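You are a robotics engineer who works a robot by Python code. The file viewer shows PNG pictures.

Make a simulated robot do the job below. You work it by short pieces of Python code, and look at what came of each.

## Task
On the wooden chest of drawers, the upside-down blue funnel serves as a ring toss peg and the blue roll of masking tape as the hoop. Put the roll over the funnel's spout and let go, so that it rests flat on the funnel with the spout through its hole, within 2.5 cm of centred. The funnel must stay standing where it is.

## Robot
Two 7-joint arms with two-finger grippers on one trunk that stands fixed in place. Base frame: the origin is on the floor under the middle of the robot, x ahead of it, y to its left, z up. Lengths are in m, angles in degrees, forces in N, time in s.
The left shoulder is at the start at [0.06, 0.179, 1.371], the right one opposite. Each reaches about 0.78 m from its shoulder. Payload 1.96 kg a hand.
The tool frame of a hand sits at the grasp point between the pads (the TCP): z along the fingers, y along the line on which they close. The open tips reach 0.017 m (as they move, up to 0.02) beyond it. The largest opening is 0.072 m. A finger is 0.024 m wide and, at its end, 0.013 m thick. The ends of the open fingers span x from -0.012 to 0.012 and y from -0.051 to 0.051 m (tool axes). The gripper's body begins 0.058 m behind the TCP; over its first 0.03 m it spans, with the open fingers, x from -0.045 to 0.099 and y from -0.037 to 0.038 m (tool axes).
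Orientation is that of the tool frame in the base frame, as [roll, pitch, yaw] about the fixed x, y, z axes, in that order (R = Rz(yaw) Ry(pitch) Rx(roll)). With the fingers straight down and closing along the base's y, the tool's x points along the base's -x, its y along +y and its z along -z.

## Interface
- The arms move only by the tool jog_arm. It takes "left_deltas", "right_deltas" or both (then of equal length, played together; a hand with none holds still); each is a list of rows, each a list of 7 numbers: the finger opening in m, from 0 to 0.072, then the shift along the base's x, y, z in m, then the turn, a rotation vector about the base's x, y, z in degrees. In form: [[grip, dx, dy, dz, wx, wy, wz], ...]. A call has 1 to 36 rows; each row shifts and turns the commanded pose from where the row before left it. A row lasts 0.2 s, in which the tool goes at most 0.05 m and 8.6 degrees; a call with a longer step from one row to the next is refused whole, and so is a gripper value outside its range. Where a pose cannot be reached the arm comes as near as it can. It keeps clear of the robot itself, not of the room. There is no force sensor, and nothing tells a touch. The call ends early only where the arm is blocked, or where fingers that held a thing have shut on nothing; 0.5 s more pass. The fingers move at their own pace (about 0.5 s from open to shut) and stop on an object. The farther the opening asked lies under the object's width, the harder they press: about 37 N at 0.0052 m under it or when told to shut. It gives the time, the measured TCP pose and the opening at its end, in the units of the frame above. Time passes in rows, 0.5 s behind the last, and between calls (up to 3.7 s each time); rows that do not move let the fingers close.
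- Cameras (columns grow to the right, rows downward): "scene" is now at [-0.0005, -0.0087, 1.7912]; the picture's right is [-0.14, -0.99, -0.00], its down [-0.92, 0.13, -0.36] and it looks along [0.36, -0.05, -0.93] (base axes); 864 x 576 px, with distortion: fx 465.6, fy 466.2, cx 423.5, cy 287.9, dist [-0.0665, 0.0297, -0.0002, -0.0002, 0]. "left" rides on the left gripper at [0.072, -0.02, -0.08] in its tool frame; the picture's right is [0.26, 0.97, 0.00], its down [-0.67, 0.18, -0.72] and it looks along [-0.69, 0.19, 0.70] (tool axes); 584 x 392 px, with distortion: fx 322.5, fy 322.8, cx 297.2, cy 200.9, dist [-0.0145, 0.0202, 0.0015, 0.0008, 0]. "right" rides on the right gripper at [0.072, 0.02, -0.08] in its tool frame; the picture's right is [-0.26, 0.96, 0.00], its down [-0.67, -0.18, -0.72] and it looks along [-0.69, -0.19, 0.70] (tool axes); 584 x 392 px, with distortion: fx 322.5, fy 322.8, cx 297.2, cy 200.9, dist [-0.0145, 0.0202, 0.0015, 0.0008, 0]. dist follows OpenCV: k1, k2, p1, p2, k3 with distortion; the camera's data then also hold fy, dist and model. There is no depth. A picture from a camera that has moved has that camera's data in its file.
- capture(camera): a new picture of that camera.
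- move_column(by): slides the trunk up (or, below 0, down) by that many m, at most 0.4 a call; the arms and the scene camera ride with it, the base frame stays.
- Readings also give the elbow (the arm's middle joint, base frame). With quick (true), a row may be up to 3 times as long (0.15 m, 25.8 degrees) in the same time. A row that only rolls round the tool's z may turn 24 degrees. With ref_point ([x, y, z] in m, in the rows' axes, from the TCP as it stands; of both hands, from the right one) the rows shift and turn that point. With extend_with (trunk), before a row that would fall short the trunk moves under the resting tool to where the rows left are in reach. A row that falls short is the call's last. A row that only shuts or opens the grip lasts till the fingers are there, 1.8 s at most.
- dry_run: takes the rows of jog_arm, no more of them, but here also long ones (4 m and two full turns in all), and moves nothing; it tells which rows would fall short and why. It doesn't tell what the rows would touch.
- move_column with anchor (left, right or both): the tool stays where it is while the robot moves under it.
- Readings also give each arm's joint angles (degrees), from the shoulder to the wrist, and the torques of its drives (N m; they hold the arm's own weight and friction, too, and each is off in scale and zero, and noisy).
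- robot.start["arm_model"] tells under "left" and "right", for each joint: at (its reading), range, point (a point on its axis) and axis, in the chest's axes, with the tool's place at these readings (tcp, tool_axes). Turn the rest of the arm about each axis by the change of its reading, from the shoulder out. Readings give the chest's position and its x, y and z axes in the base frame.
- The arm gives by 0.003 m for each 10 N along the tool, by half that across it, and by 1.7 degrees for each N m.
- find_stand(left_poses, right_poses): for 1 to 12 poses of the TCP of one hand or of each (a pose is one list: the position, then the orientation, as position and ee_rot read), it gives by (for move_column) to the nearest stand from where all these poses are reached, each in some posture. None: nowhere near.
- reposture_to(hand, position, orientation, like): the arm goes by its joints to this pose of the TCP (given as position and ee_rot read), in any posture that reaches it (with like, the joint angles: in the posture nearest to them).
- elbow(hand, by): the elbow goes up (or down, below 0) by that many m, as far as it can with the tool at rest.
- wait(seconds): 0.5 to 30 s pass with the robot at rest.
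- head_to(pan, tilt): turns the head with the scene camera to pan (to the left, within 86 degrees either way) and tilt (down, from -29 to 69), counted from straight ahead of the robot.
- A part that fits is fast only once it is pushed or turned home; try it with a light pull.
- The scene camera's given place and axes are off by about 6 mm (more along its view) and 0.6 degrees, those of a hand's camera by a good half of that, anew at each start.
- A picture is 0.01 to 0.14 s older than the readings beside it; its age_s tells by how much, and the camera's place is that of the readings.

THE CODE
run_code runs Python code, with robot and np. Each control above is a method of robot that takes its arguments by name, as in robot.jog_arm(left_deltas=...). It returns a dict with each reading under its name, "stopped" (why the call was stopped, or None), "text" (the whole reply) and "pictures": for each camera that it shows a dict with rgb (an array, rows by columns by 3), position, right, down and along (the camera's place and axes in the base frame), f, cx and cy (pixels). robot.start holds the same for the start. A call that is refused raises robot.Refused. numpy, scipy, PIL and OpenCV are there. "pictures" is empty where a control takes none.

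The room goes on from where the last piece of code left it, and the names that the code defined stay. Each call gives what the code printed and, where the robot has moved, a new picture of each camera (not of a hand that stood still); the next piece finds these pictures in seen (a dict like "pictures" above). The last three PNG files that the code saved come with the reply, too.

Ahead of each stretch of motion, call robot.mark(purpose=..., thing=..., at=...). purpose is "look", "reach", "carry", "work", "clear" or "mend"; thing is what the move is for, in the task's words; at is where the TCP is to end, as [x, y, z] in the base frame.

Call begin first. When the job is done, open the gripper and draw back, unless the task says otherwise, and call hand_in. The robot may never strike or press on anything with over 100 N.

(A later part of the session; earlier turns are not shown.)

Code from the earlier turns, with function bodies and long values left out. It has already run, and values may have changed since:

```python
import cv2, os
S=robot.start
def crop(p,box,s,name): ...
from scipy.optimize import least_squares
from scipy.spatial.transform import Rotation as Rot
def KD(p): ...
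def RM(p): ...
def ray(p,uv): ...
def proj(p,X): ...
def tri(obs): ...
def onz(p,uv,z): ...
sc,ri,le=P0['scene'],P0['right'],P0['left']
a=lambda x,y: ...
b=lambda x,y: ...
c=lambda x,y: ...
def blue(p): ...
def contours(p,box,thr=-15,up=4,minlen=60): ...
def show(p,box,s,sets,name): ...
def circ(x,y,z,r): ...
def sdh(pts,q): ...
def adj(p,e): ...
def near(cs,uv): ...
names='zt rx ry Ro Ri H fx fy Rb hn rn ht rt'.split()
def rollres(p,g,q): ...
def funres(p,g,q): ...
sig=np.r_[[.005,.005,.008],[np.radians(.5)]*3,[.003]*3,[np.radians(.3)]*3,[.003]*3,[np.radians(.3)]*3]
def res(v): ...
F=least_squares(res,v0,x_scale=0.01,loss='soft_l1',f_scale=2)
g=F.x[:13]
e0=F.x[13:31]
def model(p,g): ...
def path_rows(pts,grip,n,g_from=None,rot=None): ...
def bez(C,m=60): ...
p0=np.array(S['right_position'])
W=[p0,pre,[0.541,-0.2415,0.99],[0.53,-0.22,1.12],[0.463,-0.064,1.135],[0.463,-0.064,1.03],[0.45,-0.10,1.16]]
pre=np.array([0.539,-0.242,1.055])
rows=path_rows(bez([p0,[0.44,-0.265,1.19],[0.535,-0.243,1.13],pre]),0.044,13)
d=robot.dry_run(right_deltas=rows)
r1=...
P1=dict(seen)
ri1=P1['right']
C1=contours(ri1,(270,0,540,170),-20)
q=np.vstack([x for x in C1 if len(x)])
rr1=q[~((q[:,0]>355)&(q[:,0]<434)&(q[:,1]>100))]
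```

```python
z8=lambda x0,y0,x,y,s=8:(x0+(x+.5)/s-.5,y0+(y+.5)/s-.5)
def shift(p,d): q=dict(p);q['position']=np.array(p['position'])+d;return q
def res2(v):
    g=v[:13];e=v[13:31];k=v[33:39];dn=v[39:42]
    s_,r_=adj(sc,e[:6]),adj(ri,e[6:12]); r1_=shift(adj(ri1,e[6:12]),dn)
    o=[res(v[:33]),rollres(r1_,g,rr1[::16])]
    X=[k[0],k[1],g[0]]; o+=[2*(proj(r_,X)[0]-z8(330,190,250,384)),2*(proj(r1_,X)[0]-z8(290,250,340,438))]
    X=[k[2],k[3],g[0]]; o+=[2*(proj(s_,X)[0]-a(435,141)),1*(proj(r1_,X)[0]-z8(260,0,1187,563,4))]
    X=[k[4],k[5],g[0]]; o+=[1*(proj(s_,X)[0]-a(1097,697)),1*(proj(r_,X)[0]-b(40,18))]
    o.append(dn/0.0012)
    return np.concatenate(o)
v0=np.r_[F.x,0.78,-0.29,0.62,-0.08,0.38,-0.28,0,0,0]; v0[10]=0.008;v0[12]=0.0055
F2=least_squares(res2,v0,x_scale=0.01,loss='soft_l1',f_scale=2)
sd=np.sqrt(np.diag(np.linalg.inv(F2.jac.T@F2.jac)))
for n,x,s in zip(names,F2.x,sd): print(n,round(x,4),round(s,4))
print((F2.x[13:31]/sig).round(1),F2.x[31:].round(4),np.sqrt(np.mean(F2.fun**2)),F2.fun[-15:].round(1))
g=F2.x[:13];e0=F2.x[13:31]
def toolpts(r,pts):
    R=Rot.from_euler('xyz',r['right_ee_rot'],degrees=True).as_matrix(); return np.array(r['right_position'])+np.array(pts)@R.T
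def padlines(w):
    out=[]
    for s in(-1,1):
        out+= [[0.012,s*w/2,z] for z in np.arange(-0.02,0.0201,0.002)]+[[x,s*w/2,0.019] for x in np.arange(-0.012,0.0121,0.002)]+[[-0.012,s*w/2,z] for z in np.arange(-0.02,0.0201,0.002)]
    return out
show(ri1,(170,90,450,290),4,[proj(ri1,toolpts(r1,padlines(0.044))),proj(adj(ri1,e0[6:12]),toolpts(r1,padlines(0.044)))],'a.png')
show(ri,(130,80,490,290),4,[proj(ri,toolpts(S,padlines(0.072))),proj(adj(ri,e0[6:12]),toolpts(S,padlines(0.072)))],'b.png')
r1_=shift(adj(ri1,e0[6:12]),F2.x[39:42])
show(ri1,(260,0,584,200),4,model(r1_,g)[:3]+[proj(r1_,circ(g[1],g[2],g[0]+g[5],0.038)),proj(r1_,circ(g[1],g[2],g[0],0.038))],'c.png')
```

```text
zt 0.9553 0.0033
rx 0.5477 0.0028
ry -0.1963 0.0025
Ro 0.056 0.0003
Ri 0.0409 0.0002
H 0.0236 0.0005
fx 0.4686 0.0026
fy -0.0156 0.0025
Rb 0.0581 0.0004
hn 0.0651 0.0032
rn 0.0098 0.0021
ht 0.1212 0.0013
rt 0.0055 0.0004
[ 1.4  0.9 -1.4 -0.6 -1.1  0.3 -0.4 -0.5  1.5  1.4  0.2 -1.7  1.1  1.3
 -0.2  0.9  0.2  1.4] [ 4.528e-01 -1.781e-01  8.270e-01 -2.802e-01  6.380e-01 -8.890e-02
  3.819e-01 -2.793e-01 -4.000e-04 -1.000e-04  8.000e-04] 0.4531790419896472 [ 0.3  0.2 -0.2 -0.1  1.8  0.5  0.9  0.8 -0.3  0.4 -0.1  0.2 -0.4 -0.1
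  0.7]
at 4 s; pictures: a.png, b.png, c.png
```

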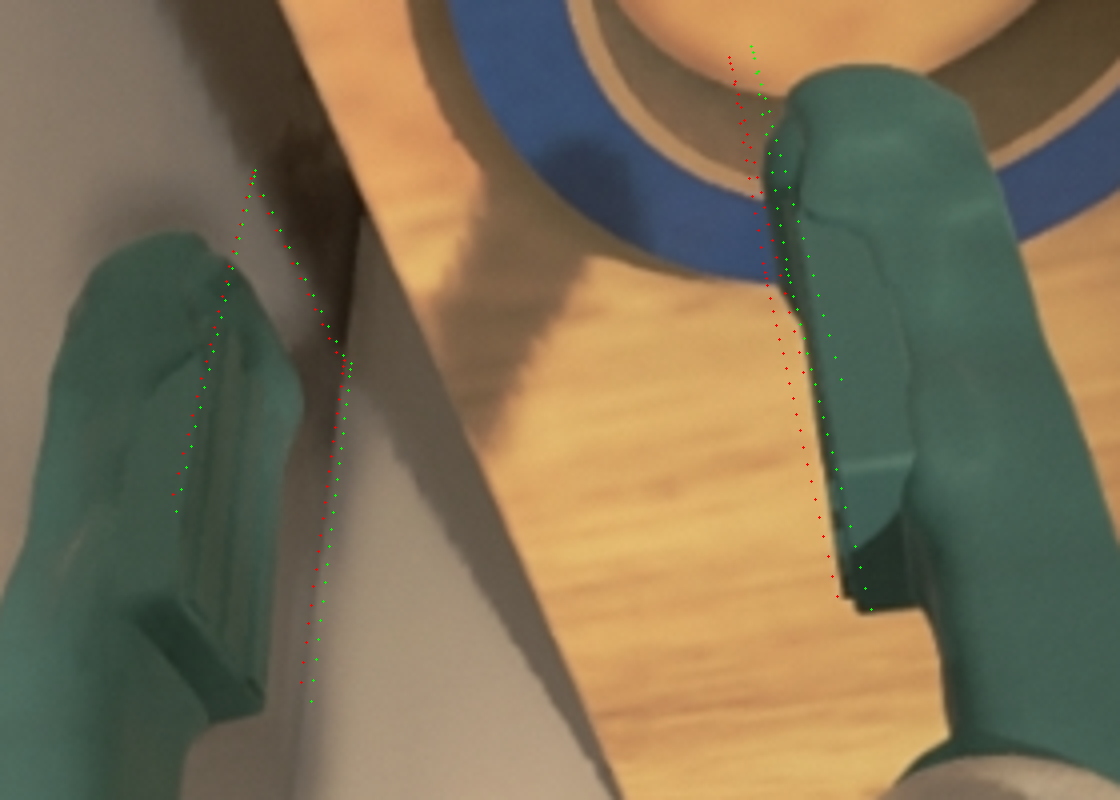

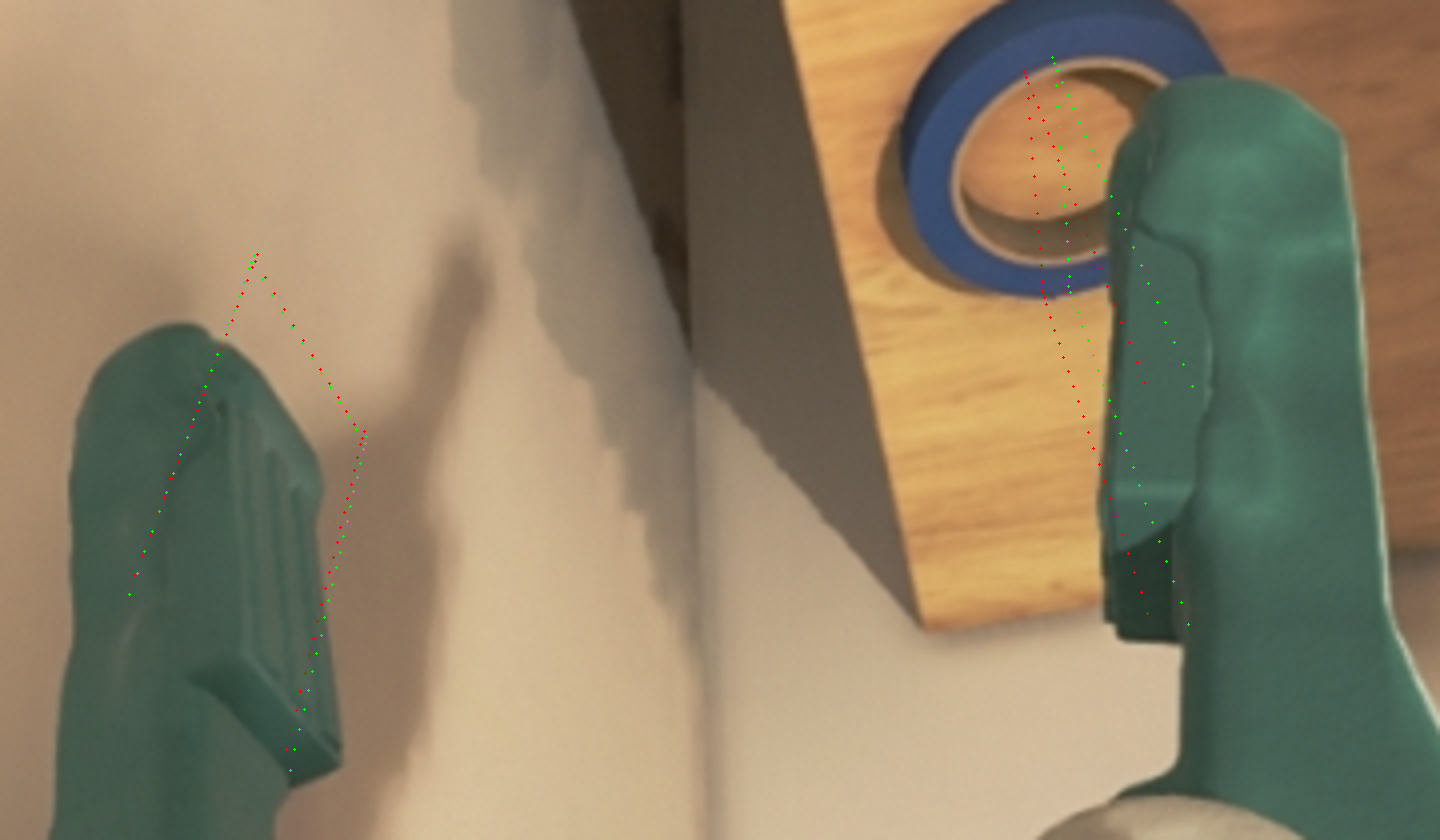

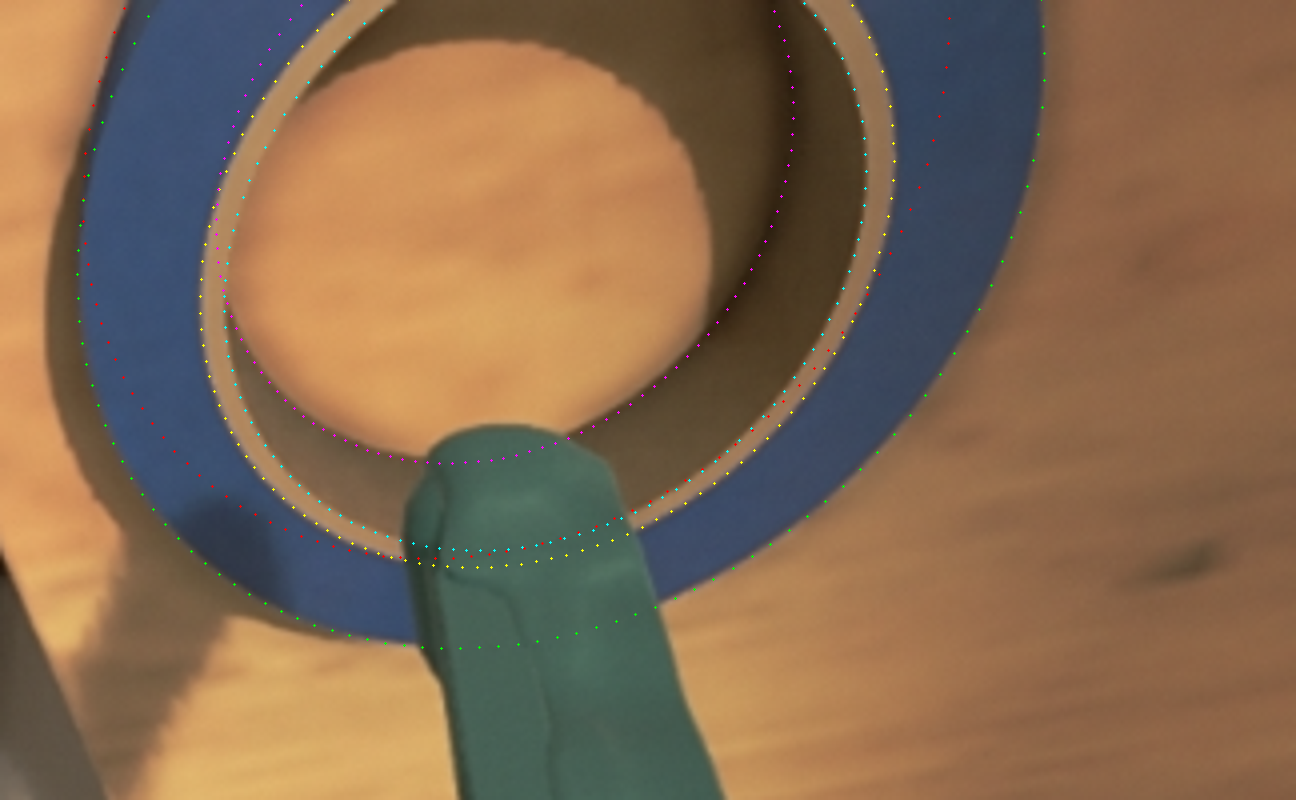

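```python
def tocam_tool(p,r):
    R=Rot.from_euler('xyz',r['right_ee_rot'],degrees=True).as_matrix(); q=dict(p)
    q['position']=R.T@(np.array(p['position'])-r['right_position'])
    for k in('right','down','along'): q[k]=R.T@p[k]
    return q
T0=tocam_tool(ri,S);T1=tocam_tool(ri1,r1)
print(T0['position'],T1['position'],RM(T0).round(4),RM(T1).round(4))
A=lambda x,y:z8(170,90,x,y,4);B=lambda x,y:z8(130,80,x,y,4)
def onx(p,uv,x):
    o,d=ray(p,uv);return (o+d*(x-o[0])/d[0]).round(4)
for T in (T0,adj(T0,e0[6:12])):
    print('---')
    for nm,u1,u2,x in [('44 near',A(205,345),A(187,600),.008),('44 far',A(275,410),A(258,685),-.008),('72 near',B(225,405),B(250,660),.008),('72 far',B(315,520),B(338,740),-.008),('44 +near',A(800,215),A(838,465),.008),('72 +near',B(1135,228),B(1115,487),.008)]:
        X1,X2=onx(T,u1,x),onx(T,u2,x);print(nm,X1,X2,np.degrees(np.arctan2(abs(X1[1])-abs(X2[1]),X1[2]-X2[2])).round(1))
    print('piv',onx(T,(173,351),0.015),onx(T,(426,323),0.015))
    print('outer +y 44',[onx(T,u,0.008) for u in [A(850,65),A(965,100),A(1000,190),A(1045,340),A(1120,540),(480,275),(498,320)]])
    print('outer +y 72',[onx(T,u,0.008) for u in [B(1220,75),B(1340,130),B(1360,280),B(1390,600)]])
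```

```text
[ 0.07164248  0.02124234 -0.08153813] [ 0.07054144  0.0185413  -0.08094477] [[-0.262   0.9651  0.0012]
 [-0.6743 -0.1822 -0.7157]
 [-0.6905 -0.1883  0.6984]] [[-2.626e-01  9.649e-01  1.000e-04]
 [-6.752e-01 -1.837e-01 -7.144e-01]
 [-6.893e-01 -1.876e-01  6.997e-01]]
---
44 near [ 0.008  -0.0233  0.0017] [ 0.008  -0.0196 -0.0263] 7.5
44 far [-0.008  -0.0246  0.01  ] [-0.008  -0.0216 -0.0227] 5.2
72 near [ 0.008  -0.0371  0.0032] [ 0.008  -0.027  -0.0266] 18.7
72 far [-0.008  -0.0363  0.0034] [-0.008  -0.0286 -0.0229] 16.3
44 +near [0.008  0.0274 0.0021] [ 0.008   0.0257 -0.0245] 3.7
72 +near [0.008  0.0404 0.0008] [ 0.008   0.033  -0.0247] 16.2
piv [ 0.015  -0.0193 -0.0587] [ 0.015   0.0282 -0.0584]
outer +y 44 [array([0.008 , 0.0349, 0.0218]), array([0.008 , 0.0425, 0.0126]), array([ 0.008 ,  0.0421, -0.    ]), array([ 0.008 ,  0.0407, -0.0168]), array([ 0.008 ,  0.04  , -0.0339]), array([ 0.008 ,  0.0416, -0.0473]), array([ 0.008 ,  0.0412, -0.0564])]
outer +y 72 [array([0.008 , 0.0518, 0.0189]), array([0.008 , 0.0574, 0.0076]), array([ 0.008 ,  0.0527, -0.01  ]), array([ 0.008 ,  0.045 , -0.0364])]
---
44 near [ 0.008  -0.0237  0.0026] [ 0.008  -0.0203 -0.0243] 7.2
44 far [-0.008  -0.0253  0.011 ] [-0.008  -0.0226 -0.0206] 4.9
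72 near [ 0.008  -0.037   0.0042] [ 0.008  -0.0276 -0.0246] 18.1
72 far [-0.008  -0.0367  0.0048] [-0.008  -0.0295 -0.0207] 15.8
44 +near [0.008  0.0253 0.0023] [ 0.008   0.0236 -0.023 ] 3.8
72 +near [0.008  0.0378 0.001 ] [ 0.008   0.0306 -0.0233] 16.5
piv [ 0.015  -0.0201 -0.0556] [ 0.015   0.0259 -0.0557]
outer +y 44 [array([0.008 , 0.0325, 0.0209]), array([0.008 , 0.0398, 0.0121]), array([0.008 , 0.0393, 0.0001]), array([ 0.008 ,  0.038 , -0.0158]), array([ 0.008 ,  0.0374, -0.0321]), array([ 0.008 ,  0.0388, -0.045 ]), array([ 0.008 ,  0.0385, -0.0537])]
outer +y 72 [array([0.008 , 0.0486, 0.018 ]), array([0.008 , 0.054 , 0.0071]), array([ 0.008 ,  0.0495, -0.0094]), array([ 0.008 ,  0.0421, -0.0346])]
at 4 s; pictures: none, as the robot has not moved
```

```python
dl=np.array([0.0095,-0.0008,-0.0735])
rows=path_rows(bez([[0,0,0],[dl[0],dl[1],-0.03],dl]),0.044,7)
robot.mark(purpose='reach',thing='blue roll of masking tape',at=[0.5477,-0.2425,0.984])
r2=robot.jog_arm(right_deltas=rows);print(r2['text'])
```

```text
time: 5.3
left_position: [0.389, 0.0985, 1.2982]
left_ee_rot: [180.0, 0.2, 179.9]
left_opening: 0.0721
left_joint angles: [-13.8, 5.2, 0.2, 119.5, -0.1, 55.1, 13.9]
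left_joint torques: [-0.5, -8.89, -0.65, -6.8, 0.06, 0.05, -0.14]
left_elbow: [0.1156, 0.1646, 1.6354]
right_position: [0.5451, -0.2411, 0.9824]
right_ee_rot: [179.9, -0.2, 179.9]
right_opening: 0.044
right_joint angles: [-2.0, 77.6, -15.0, 66.3, 23.7, 39.1, -20.1]
right_joint torques: [-0.35, -18.69, -2.0, -3.66, 0.06, -0.07, -0.08]
right_elbow: [0.3283, -0.1758, 1.3917]
right joints allow a turn about the tool's z of: [210.0, -190.0]
trunk travel left (down, up): [-0.916, 0.074]
chest position: [0.0022, -0.0002, 1.3697]
chest axes: [[1.0, 0.0, -0.0022], [0.0, 1.0, 0.0004], [0.0022, -0.0004, 1.0]]
head pan, tilt: [-7.8, 68.8]
at 5 s; pictures: scene, right
```

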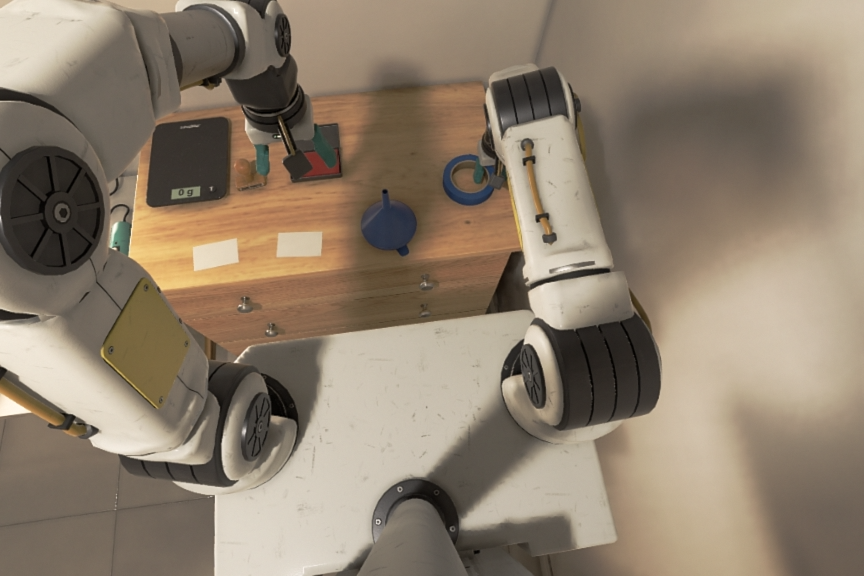

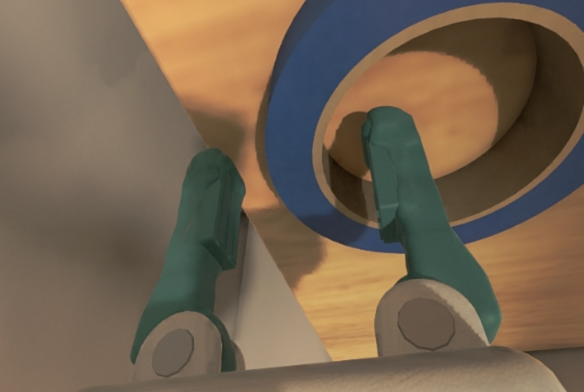

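```python
P2=dict(seen); ri2=P2['right']
Tn=dict(ri2); Tn['position']=np.array([0.072,0.02,-0.08])
Rn=(RM(T0)+RM(T1)+RM(tocam_tool(ri2,r2)))/3; U,_,Vt=np.linalg.svd(Rn); Rn=U@Vt
Tn['right'],Tn['down'],Tn['along']=Rn
print(tocam_tool(ri2,r2)['position'],ri2['position'])
Tn['position']=(T0['position']+T1['position']+tocam_tool(ri2,r2)['position'])/3
TC=adj(Tn,e0[6:12])
def greenmask(p,dil=7):
    f=cv2.GaussianBlur(p['rgb'].astype(np.float32),(0,0),1)
    m=((f[...,1]-f[...,0]>8)&(f[...,1]>f[...,2]-1)).astype(np.uint8)
    m=cv2.morphologyEx(m,cv2.MORPH_OPEN,np.ones((5,5),np.uint8))
    return cv2.dilate(m,np.ones((2*dil+1,2*dil+1),np.uint8))
def nofinger(p,q):
    m=greenmask(p); return q[m[np.clip(q[:,1].round().astype(int),0,391),np.clip(q[:,0].round().astype(int),0,583)]==0]
q=np.vstack([x for x in contours(ri2,(258,0,584,262),-8) if len(x)]); rr2=nofinger(ri2,q)
Ro,Ri,H=g[3],g[4],g[5]
def rollpts(v,r,h):
    return Rot.from_rotvec([v[3],v[4],0]).apply(circ(0,0,h,r))+v[:3]
def rres(v,q):
    d1=sdh(proj(TC,np.vstack([rollpts(v,Ro,0),rollpts(v,Ro,H)])),q); d2=sdh(proj(TC,rollpts(v,Ri,0)),q); return np.maximum(d1,-d2)
def fitroll(q,v0=(0,0.047,0.005,0,0)):
    f=least_squares(rres,np.array(v0,float),args=(q,),x_scale=0.01,loss='cauchy',f_scale=2);return f.x,np.median(abs(f.fun))
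v2,m=fitroll(rr2[::10]);print(v2[:3].round(4),np.degrees(v2[3:]).round(1),m)
show(ri2,(170,0,584,290),3,[rr2[::8]]+[proj(TC,rollpts(v2,r_,h_)) for r_,h_ in[(Ro,0),(Ri,0),(0.038,H)]],'a.png')
```

```text
[ 0.0710206   0.0198194  -0.08181812] [ 0.4744 -0.2213  1.0645]
[-0.0028  0.0459  0.0047] [ 0.  -0.1] 0.4151541386345059
at 5 s; pictures: a.png
```

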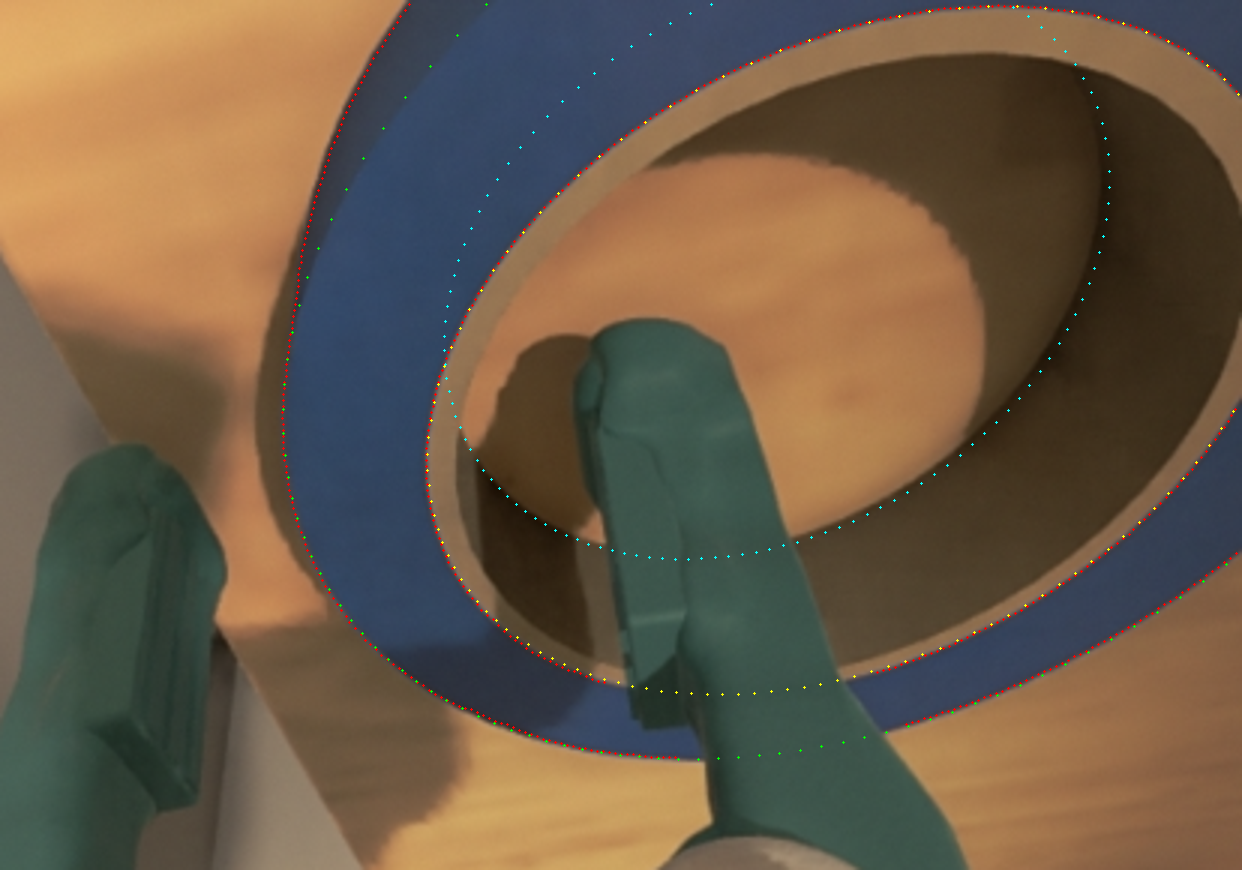

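```python
robot.mark(purpose='reach',thing='blue roll of masking tape',at=[0.546,-0.2415,0.983])
r3=robot.jog_arm(right_deltas=[[0.0,0,0,0,0,0,0]]);print(r3['text'])
def heldroll(p,name='a.png',v0=None,thr=-8):
    q=np.vstack([x for x in contours(p,(258,0,584,275),thr) if len(x)]); q=nofinger(p,q)
    v,m=fitroll(q[::10],v2 if v0 is None else v0);print('roll in tool',v[:3].round(4),np.degrees(v[3:]).round(1),m)
    show(p,(170,0,584,290),3,[q[::8]]+[proj(TC,rollpts(v,r_,h_)) for r_,h_ in[(Ro,0),(Ri,0),(0.038,H)]],name); return v
v3=heldroll(robot.capture(camera='right')['pictures']['right'])
```

```text
time: 6.5
left_position: [0.389, 0.0986, 1.2982]
left_ee_rot: [180.0, 0.2, 179.9]
left_opening: 0.0721
left_joint angles: [-13.8, 5.2, 0.2, 119.5, -0.1, 55.1, 13.9]
left_joint torques: [-0.51, -9.15, -0.67, -6.71, 0.05, 0.02, -0.16]
left_elbow: [0.1156, 0.1646, 1.6354]
right_position: [0.5456, -0.2414, 0.9824]
right_ee_rot: [179.8, -0.3, -180.0]
right_opening: 0.0175
right_joint angles: [-1.9, 77.8, -15.0, 65.9, 23.7, 39.4, -20.1]
right_joint torques: [0.07, -18.3, -2.41, -4.31, -0.02, 0.11, 0.0]
right_elbow: [0.3339, -0.1781, 1.3981]
right joints allow a turn about the tool's z of: [210.0, -190.0]
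trunk travel left (down, up): [-0.916, 0.074]
chest position: [0.0021, -0.0001, 1.3697]
chest axes: [[1.0, 0.0, -0.0022], [0.0, 1.0, 0.0003], [0.0022, -0.0003, 1.0]]
head pan, tilt: [-7.8, 68.8]
roll in tool [-0.0024  0.0463  0.0048] [ 0.  -0.3] 0.5024158061723369
at 7 s; pictures: scene, right, a.png
```

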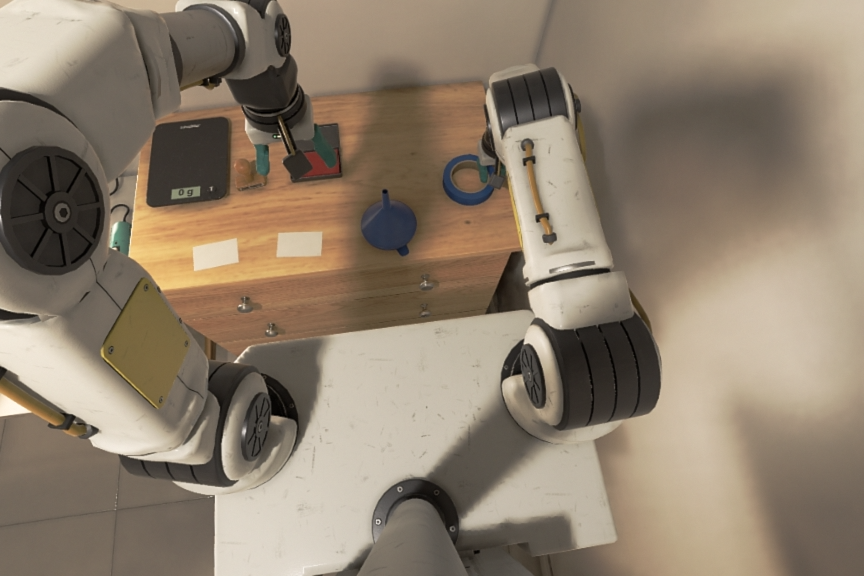

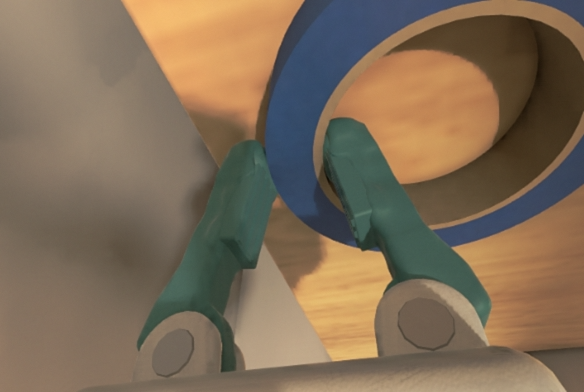

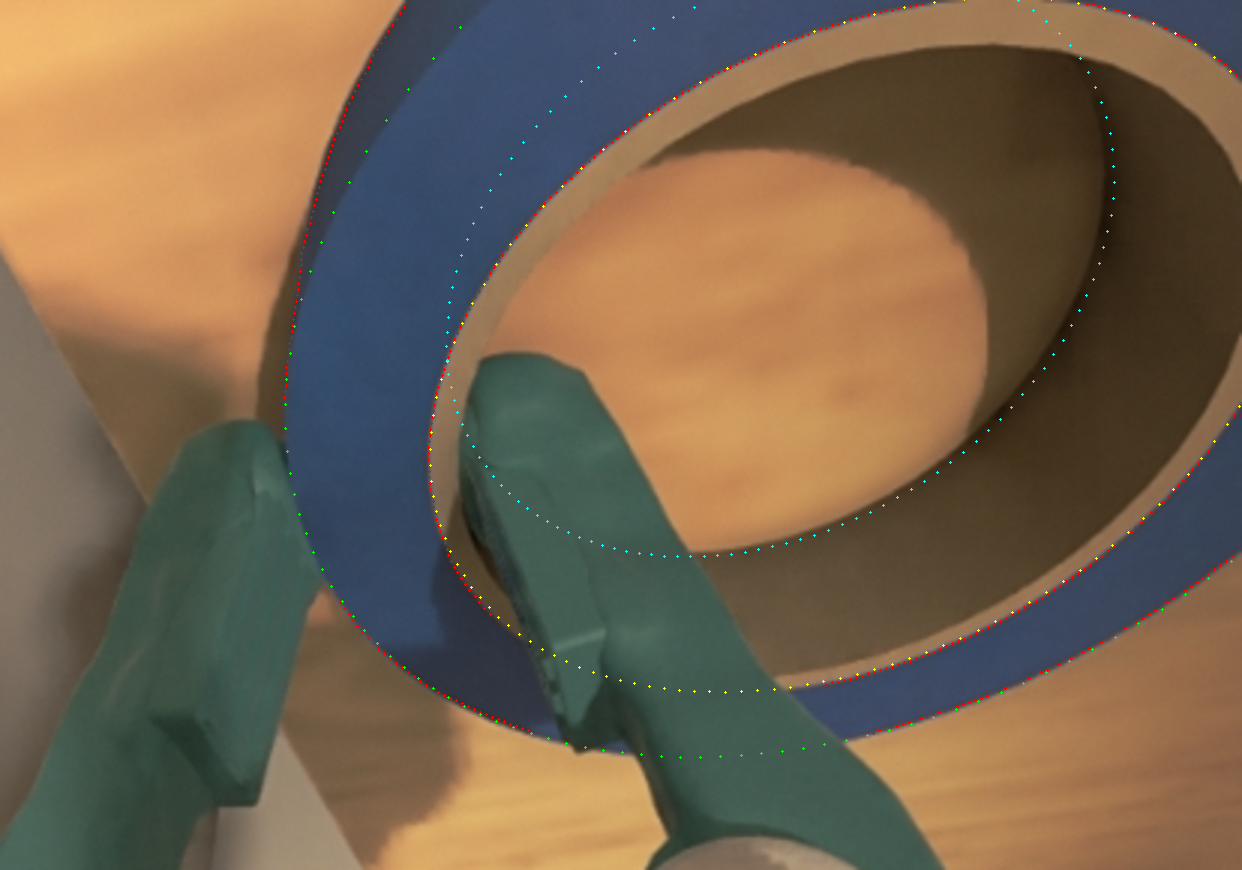

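```python
cur=np.array([0.546,-0.2415,0.983])
mid=np.array([0.510,-0.165,1.125])
rows=path_rows(bez([cur,cur+[0,0,0.06],[0.532,-0.215,1.105],mid]),0.0,11)
d=robot.dry_run(right_deltas=rows);print(d['text'])
if 'every row' in d['text']:
    robot.mark(purpose='carry',thing='blue roll of masking tape',at=[0.466,-0.062,1.022])
    r4=robot.jog_arm(right_deltas=rows);print(r4['text'])
    v4=heldroll(robot.capture(camera='right')['pictures']['right'])
```

```text
every row is in reach
time: 9.2
left_position: [0.3909, 0.0985, 1.2977]
left_ee_rot: [180.0, 0.2, 179.9]
left_opening: 0.0721
left_joint angles: [-13.7, 5.3, 0.1, 119.2, 0.0, 55.2, 13.8]
left_joint torques: [-0.48, -9.5, -0.7, -6.55, 0.06, 0.01, -0.15]
left_elbow: [0.1201, 0.1658, 1.6364]
right_position: [0.512, -0.1644, 1.1242]
right_ee_rot: [-180.0, -0.2, -179.9]
right_opening: 0.0175
right_joint angles: [-16.9, 48.8, -19.8, 92.8, 22.2, 42.4, -13.2]
right_joint torques: [0.14, -16.66, -2.95, -4.49, -0.05, 0.07, -0.01]
right_elbow: [0.2789, -0.1263, 1.5201]
right joints allow a turn about the tool's z of: [200.0, -210.0]
trunk travel left (down, up): [-0.916, 0.074]
chest position: [0.002, 0.0002, 1.3694]
chest axes: [[1.0, 0.0, -0.002], [0.0, 1.0, 0.0001], [0.002, -0.0001, 1.0]]
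head pan, tilt: [-7.8, 68.8]
roll in tool [-0.0024  0.0463  0.0049] [-0.1 -0.2] 0.42357921604019566
at 9 s; pictures: scene, right, a.png
```

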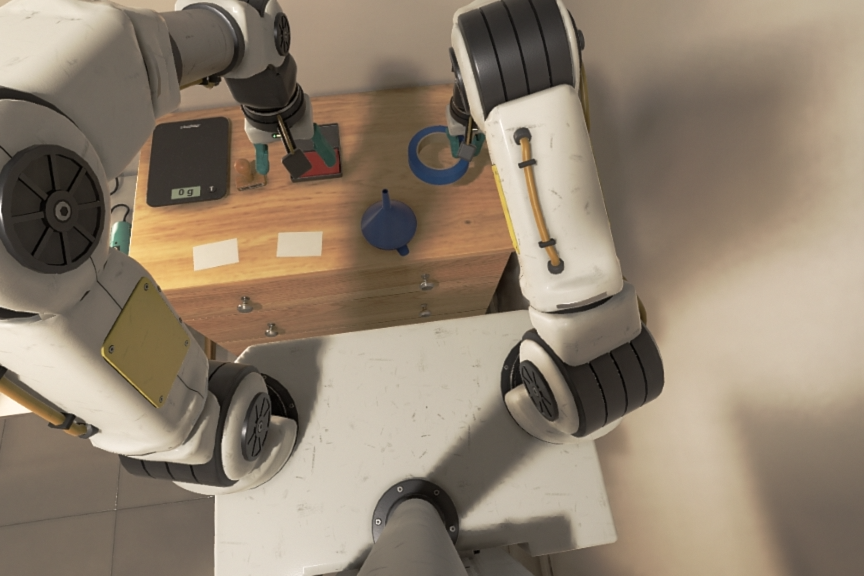

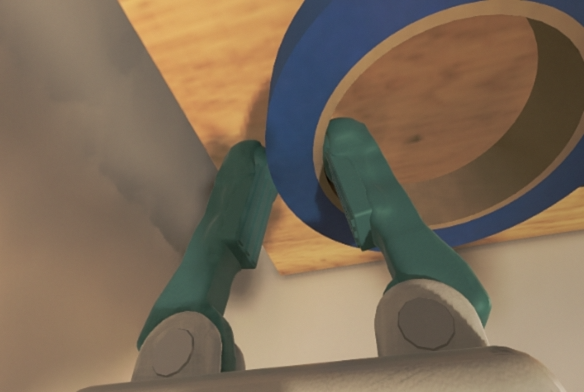

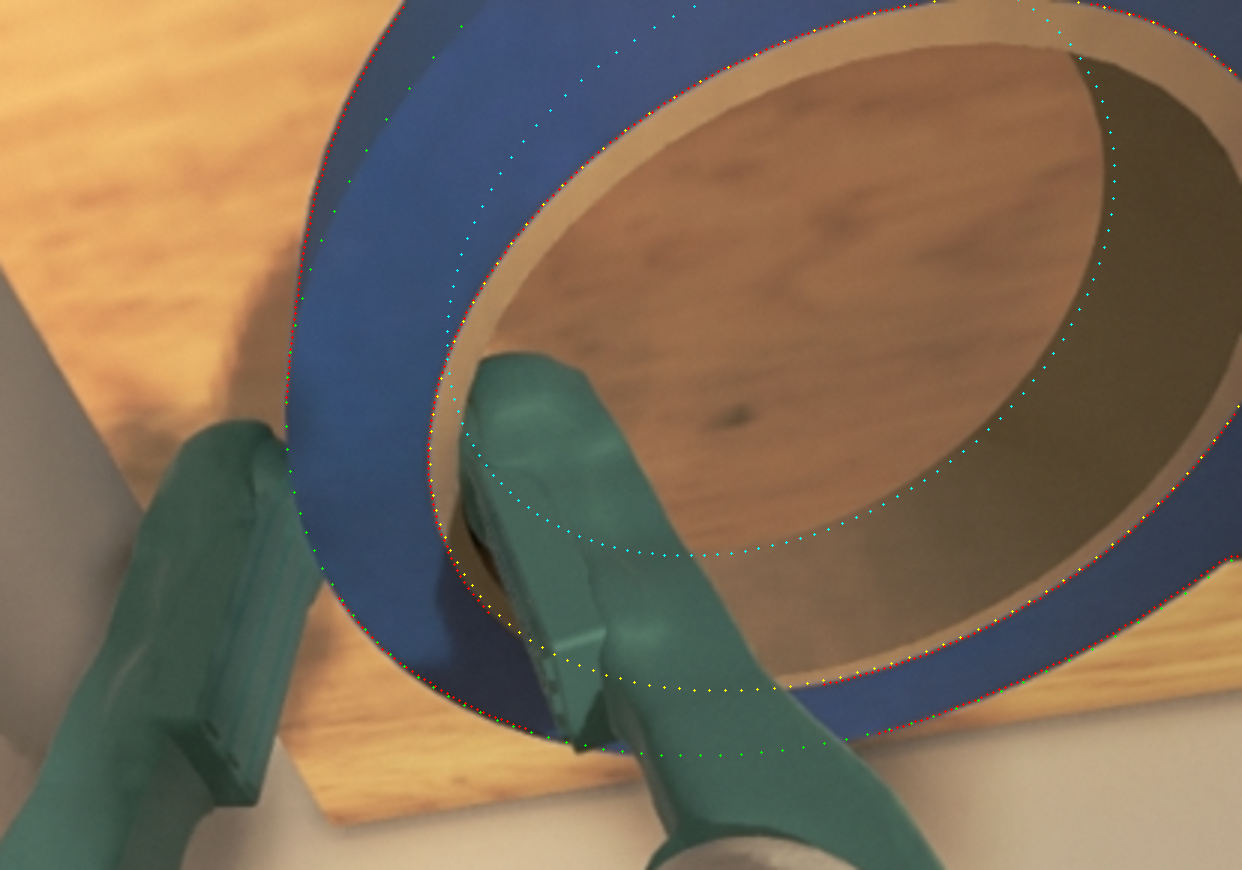

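```python
over=np.array([0.466,-0.062,1.072])
path=np.vstack([bez([mid,[0.495,-0.13,1.135],[0.480,-0.095,1.135],[0.472,-0.076,1.125]]),bez([[0.472,-0.076,1.125],[0.466,-0.062,1.118],[0.466,-0.062,1.10],over])[1:]])
rows=path_rows(path,0.0,13)
d=robot.dry_run(right_deltas=rows);print(d['text'])
if 'every row' in d['text']:
    robot.mark(purpose='carry',thing='blue roll of masking tape',at=[0.466,-0.062,1.022])
    r5=robot.jog_arm(right_deltas=rows);print(r5['text'])
    P5={k:robot.capture(camera=k)['pictures'][k] for k in('scene','left','right')}
    show(P5['right'],(170,0,584,290),3,model(adj(P5['right'],e0[6:12]),g)[3:],'a.png')
    show(P5['left'],(0,0,300,200),4,model(adj(P5['left'],e0[12:]),g)[3:],'b.png')
    show(P5['scene'],(320,130,470,270),7,model(adj(P5['scene'],e0[:6]),g)[3:],'c.png')
```

```text
every row is in reach
time: 12.0
left_position: [0.391, 0.0977, 1.2982]
left_ee_rot: [-179.9, 0.2, 179.9]
left_opening: 0.0721
left_joint angles: [-13.7, 5.3, 0.1, 119.3, 0.0, 55.1, 13.8]
left_joint torques: [-0.51, -8.84, -0.66, -6.64, 0.07, 0.03, -0.16]
left_elbow: [0.1201, 0.1658, 1.6364]
right_position: [0.466, -0.0617, 1.0724]
right_ee_rot: [-180.0, -0.2, -179.9]
right_opening: 0.0175
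right_joint angles: [-30.2, 52.8, -17.2, 98.2, 25.7, 33.1, -2.3]
right_joint torques: [-0.46, -16.41, -2.5, -3.35, 0.0, -0.08, -0.01]
right_elbow: [0.2691, -0.0697, 1.5074]
right joints allow a turn about the tool's z of: [190.0, -230.0]
trunk travel left (down, up): [-0.916, 0.074]
chest position: [0.0029, 0.0005, 1.3711]
chest axes: [[1.0, 0.0, -0.002], [0.0, 1.0, -0.0004], [0.002, 0.0004, 1.0]]
head pan, tilt: [-7.8, 68.8]
at 12 s; pictures: scene, right, a.png, b.png, c.png
```

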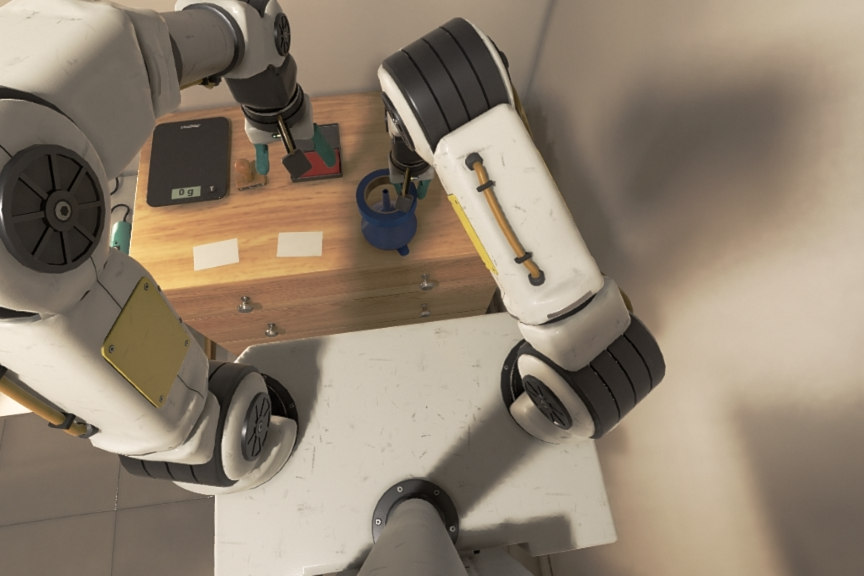

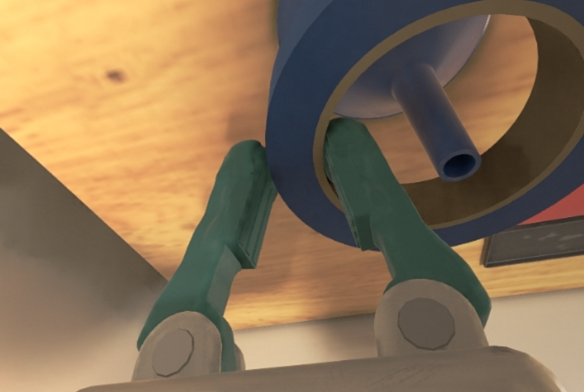

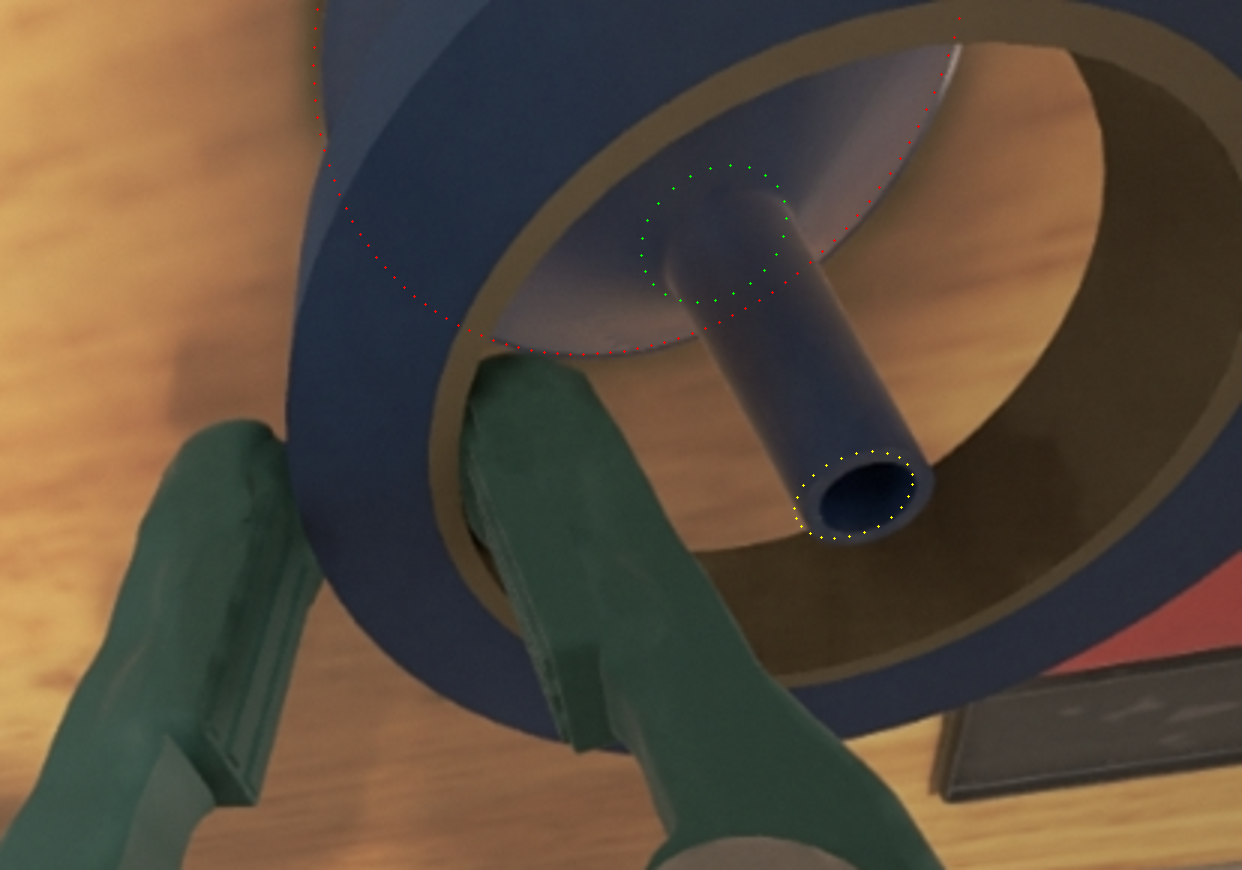

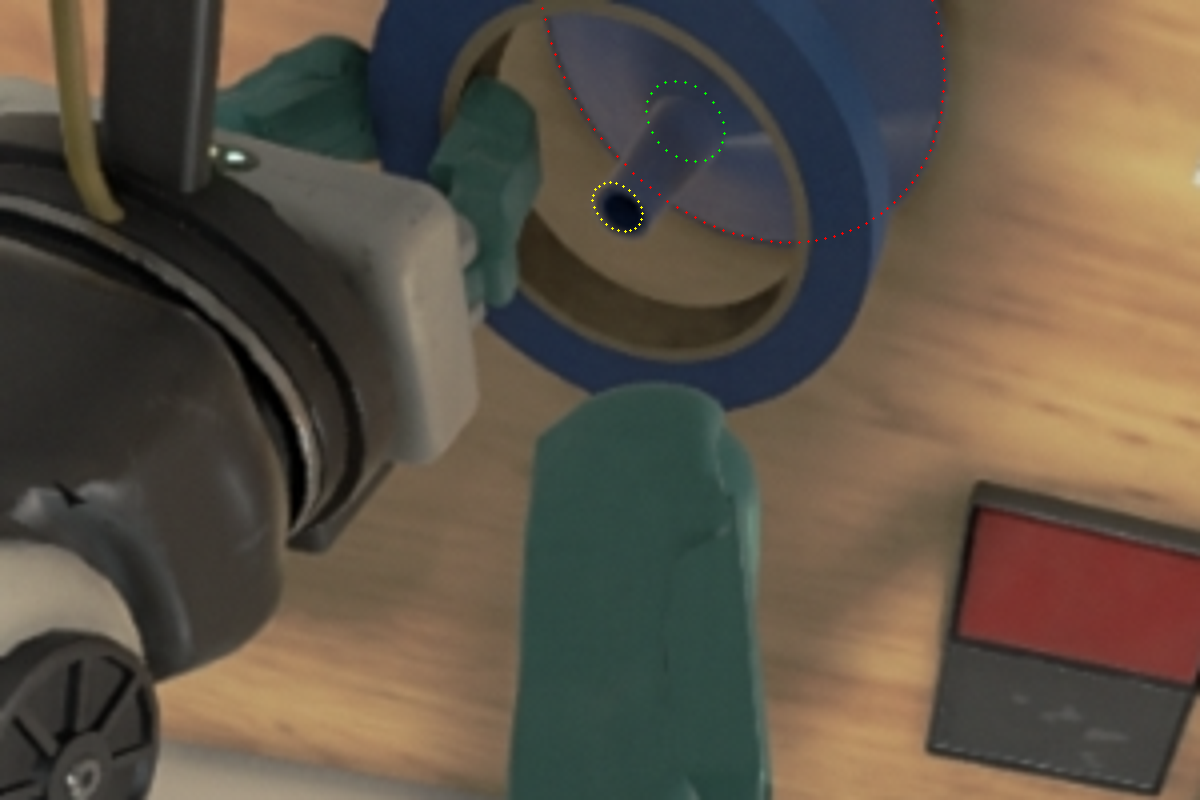

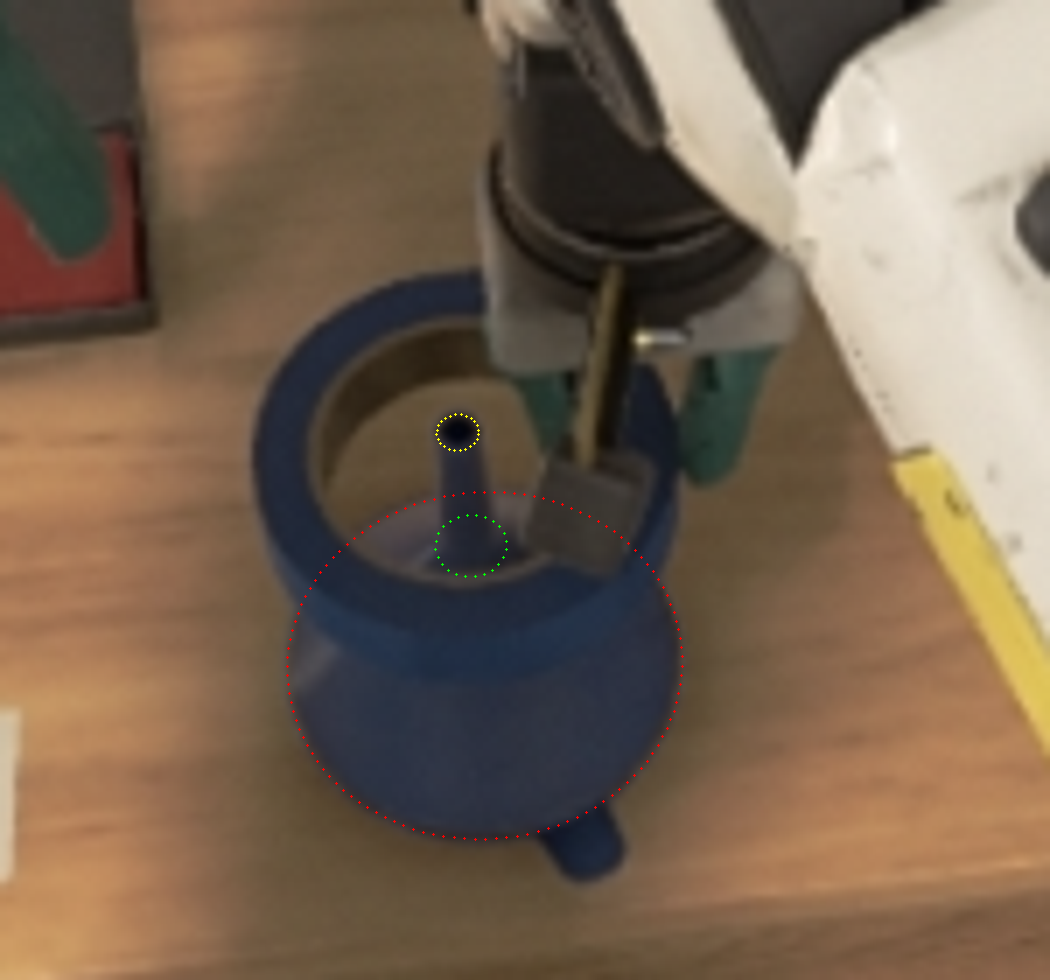

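```python
A3=lambda x,y:z8(170,0,x,y,3)
base=np.array([A3(*u) for u in[(326,10),(322,70),(325,130),(500,343),(580,356),(640,352),(692,339),(825,260),(870,215),(920,143),(950,85),(961,48)]])
tipo=np.array([A3(*u) for u in[(934,485),(915,522),(880,540),(845,546),(812,534),(803,515)]])
tipc=A3(868,497)
neck=np.array([A3(*u) for u in[(786,205),(765,190),(735,190),(664,265),(672,288)]])
Rt=Rot.from_euler('xyz',r5['right_ee_rot'],degrees=True).as_matrix()
CW=dict(TC);CW['position']=Rt@TC['position']
for k in('right','down','along'):CW[k]=Rt@TC[k]
rc=Rt@v4[:3];print('roll top centre rel TCP',rc.round(4))
def fr(v):
    x,y,zb,Rb,ht,rt,hn,rn=v
    return np.r_[sdh(proj(CW,circ(x,y,zb,Rb)),base),sdh(proj(CW,circ(x,y,zb+ht,rt)),tipo),2*(proj(CW,[x,y,zb+ht])[0]-tipc),.5*sdh(proj(CW,circ(x,y,zb+hn,rn)),neck),(Rb-.058)/.0007,(zb-(-0.1175))/.002,(ht-.1212)/.0015]
f=least_squares(fr,[0.002,0.046,-0.117,0.058,0.121,0.006,0.066,0.008],x_scale=0.01);print(f.x.round(4),f.fun.round(1),np.sqrt(np.diag(np.linalg.inv(f.jac.T@f.jac))).round(4))
fv=f.x
# cross-check with the left camera
L5=adj(P5['left'],e0[12:])
ring=np.array([c(*u) for u in[(442,110),(470,38),(540,3),(620,6),(700,45),(770,120),(805,200),(800,290),(760,342),(690,362),(600,343),(530,292)]])
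ff=least_squares(lambda v:sdh(proj(L5,circ(v[0],v[1],1.0675,v[2])),ring),[0.468,-0.015,0.041],x_scale=0.01)
print('left cam: roll',ff.x.round(4),'tip',onz(L5,c(623,210),1.0724+fv[2]+fv[4]).round(4))
# finger outline (inner finger) in the tool frame
for u in[(500,355),(540,354),(583,373),(610,420),(660,505),(700,570),(760,665),(880,760),(960,890)]:
    print(onx(TC,A3(*u),0.008),onx(TC,A3(*u),0.0))
```

```text
roll top centre rel TCP [ 0.0023  0.0463 -0.0049]
[ 0.0023  0.048  -0.1166  0.0584  0.121   0.0062  0.0689  0.0087] [-0.2 -0.1  0.8  0.4 -0.   0.1  0.2  0.   0.1 -0.2  0.2 -0.6 -0.6  1.
  0.4  0.3 -0.1 -0.4 -0.   0.8 -0.3 -0.  -0.1  0.4  0.1  0.6  0.4 -0.1] [0.0006 0.0003 0.0013 0.0004 0.0008 0.0002 0.0019 0.0005]
left cam: roll [ 0.47   -0.0151  0.0413] tip [ 0.4688 -0.0142  1.0768]
[0.008  0.0155 0.0196] [0.     0.0151 0.0322]
[0.008  0.0199 0.0178] [0.     0.0201 0.0302]
[0.008  0.0239 0.0123] [0.     0.0246 0.024 ]
[0.008  0.0252 0.0032] [0.     0.0261 0.0137]
[ 0.008   0.0274 -0.0107] [ 0.      0.0286 -0.0019]
[ 0.008   0.0289 -0.0195] [ 0.      0.0303 -0.0119]
[ 0.008   0.0308 -0.0303] [ 0.      0.0325 -0.0242]
[ 0.008   0.0361 -0.0399] [ 0.      0.0384 -0.035 ]
[ 0.008   0.0373 -0.0495] [ 0.      0.0398 -0.0459]
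at 12 s; pictures: none, as the robot has not moved
```

```python
dl=np.array([-0.0003,0.0011,-0.048])
rows=path_rows(bez([[0,0,0],[dl[0],dl[1],-0.02],dl]),0.0,8)
robot.mark(purpose='carry',thing='blue roll of masking tape',at=[0.466,-0.061,1.024])
r6=robot.jog_arm(right_deltas=rows);print(r6['text'])
P6={k:robot.capture(camera=k)['pictures'][k] for k in('scene','left','right')}
show(P6['right'],(170,0,584,392),3,[proj(TC,rollpts(v4,r_,h_)) for r_,h_ in[(Ro,0),(Ri,0)]]+[proj(TC,np.array([[v4[0],v4[1],z] for z in np.arange(-0.053,0.03,0.005)]))],'a.png')
show(P6['left'],(0,0,300,200),4,model(adj(P5['left'],e0[12:]),g)[3:],'b.png')
show(P6['scene'],(320,130,470,270),7,model(adj(P5['scene'],e0[:6]),g)[3:],'c.png')
```

```text
time: 13.9
left_position: [0.3909, 0.0976, 1.2982]
left_ee_rot: [-179.9, 0.2, 179.9]
left_opening: 0.0721
left_joint angles: [-13.7, 5.3, 0.1, 119.3, 0.0, 55.1, 13.8]
left_joint torques: [-0.52, -9.07, -0.69, -6.8, 0.06, 0.05, -0.14]
left_elbow: [0.1201, 0.1658, 1.6364]
right_position: [0.4654, -0.0623, 1.0235]
right_ee_rot: [-180.0, -0.2, -179.9]
right_opening: 0.0175
right_joint angles: [-28.0, 60.8, -14.4, 94.1, 26.9, 28.6, -3.2]
right_joint torques: [0.42, -16.75, -2.04, -2.91, 0.07, -0.03, -0.06]
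right_elbow: [0.2851, -0.0651, 1.4718]
right joints allow a turn about the tool's z of: [200.0, -230.0]
trunk travel left (down, up): [-0.916, 0.074]
chest position: [0.0028, 0.0004, 1.3711]
chest axes: [[1.0, 0.0, -0.0019], [0.0, 1.0, -0.0003], [0.0019, 0.0003, 1.0]]
head pan, tilt: [-7.8, 68.8]
at 14 s; pictures: scene, right, a.png, b.png, c.png
```

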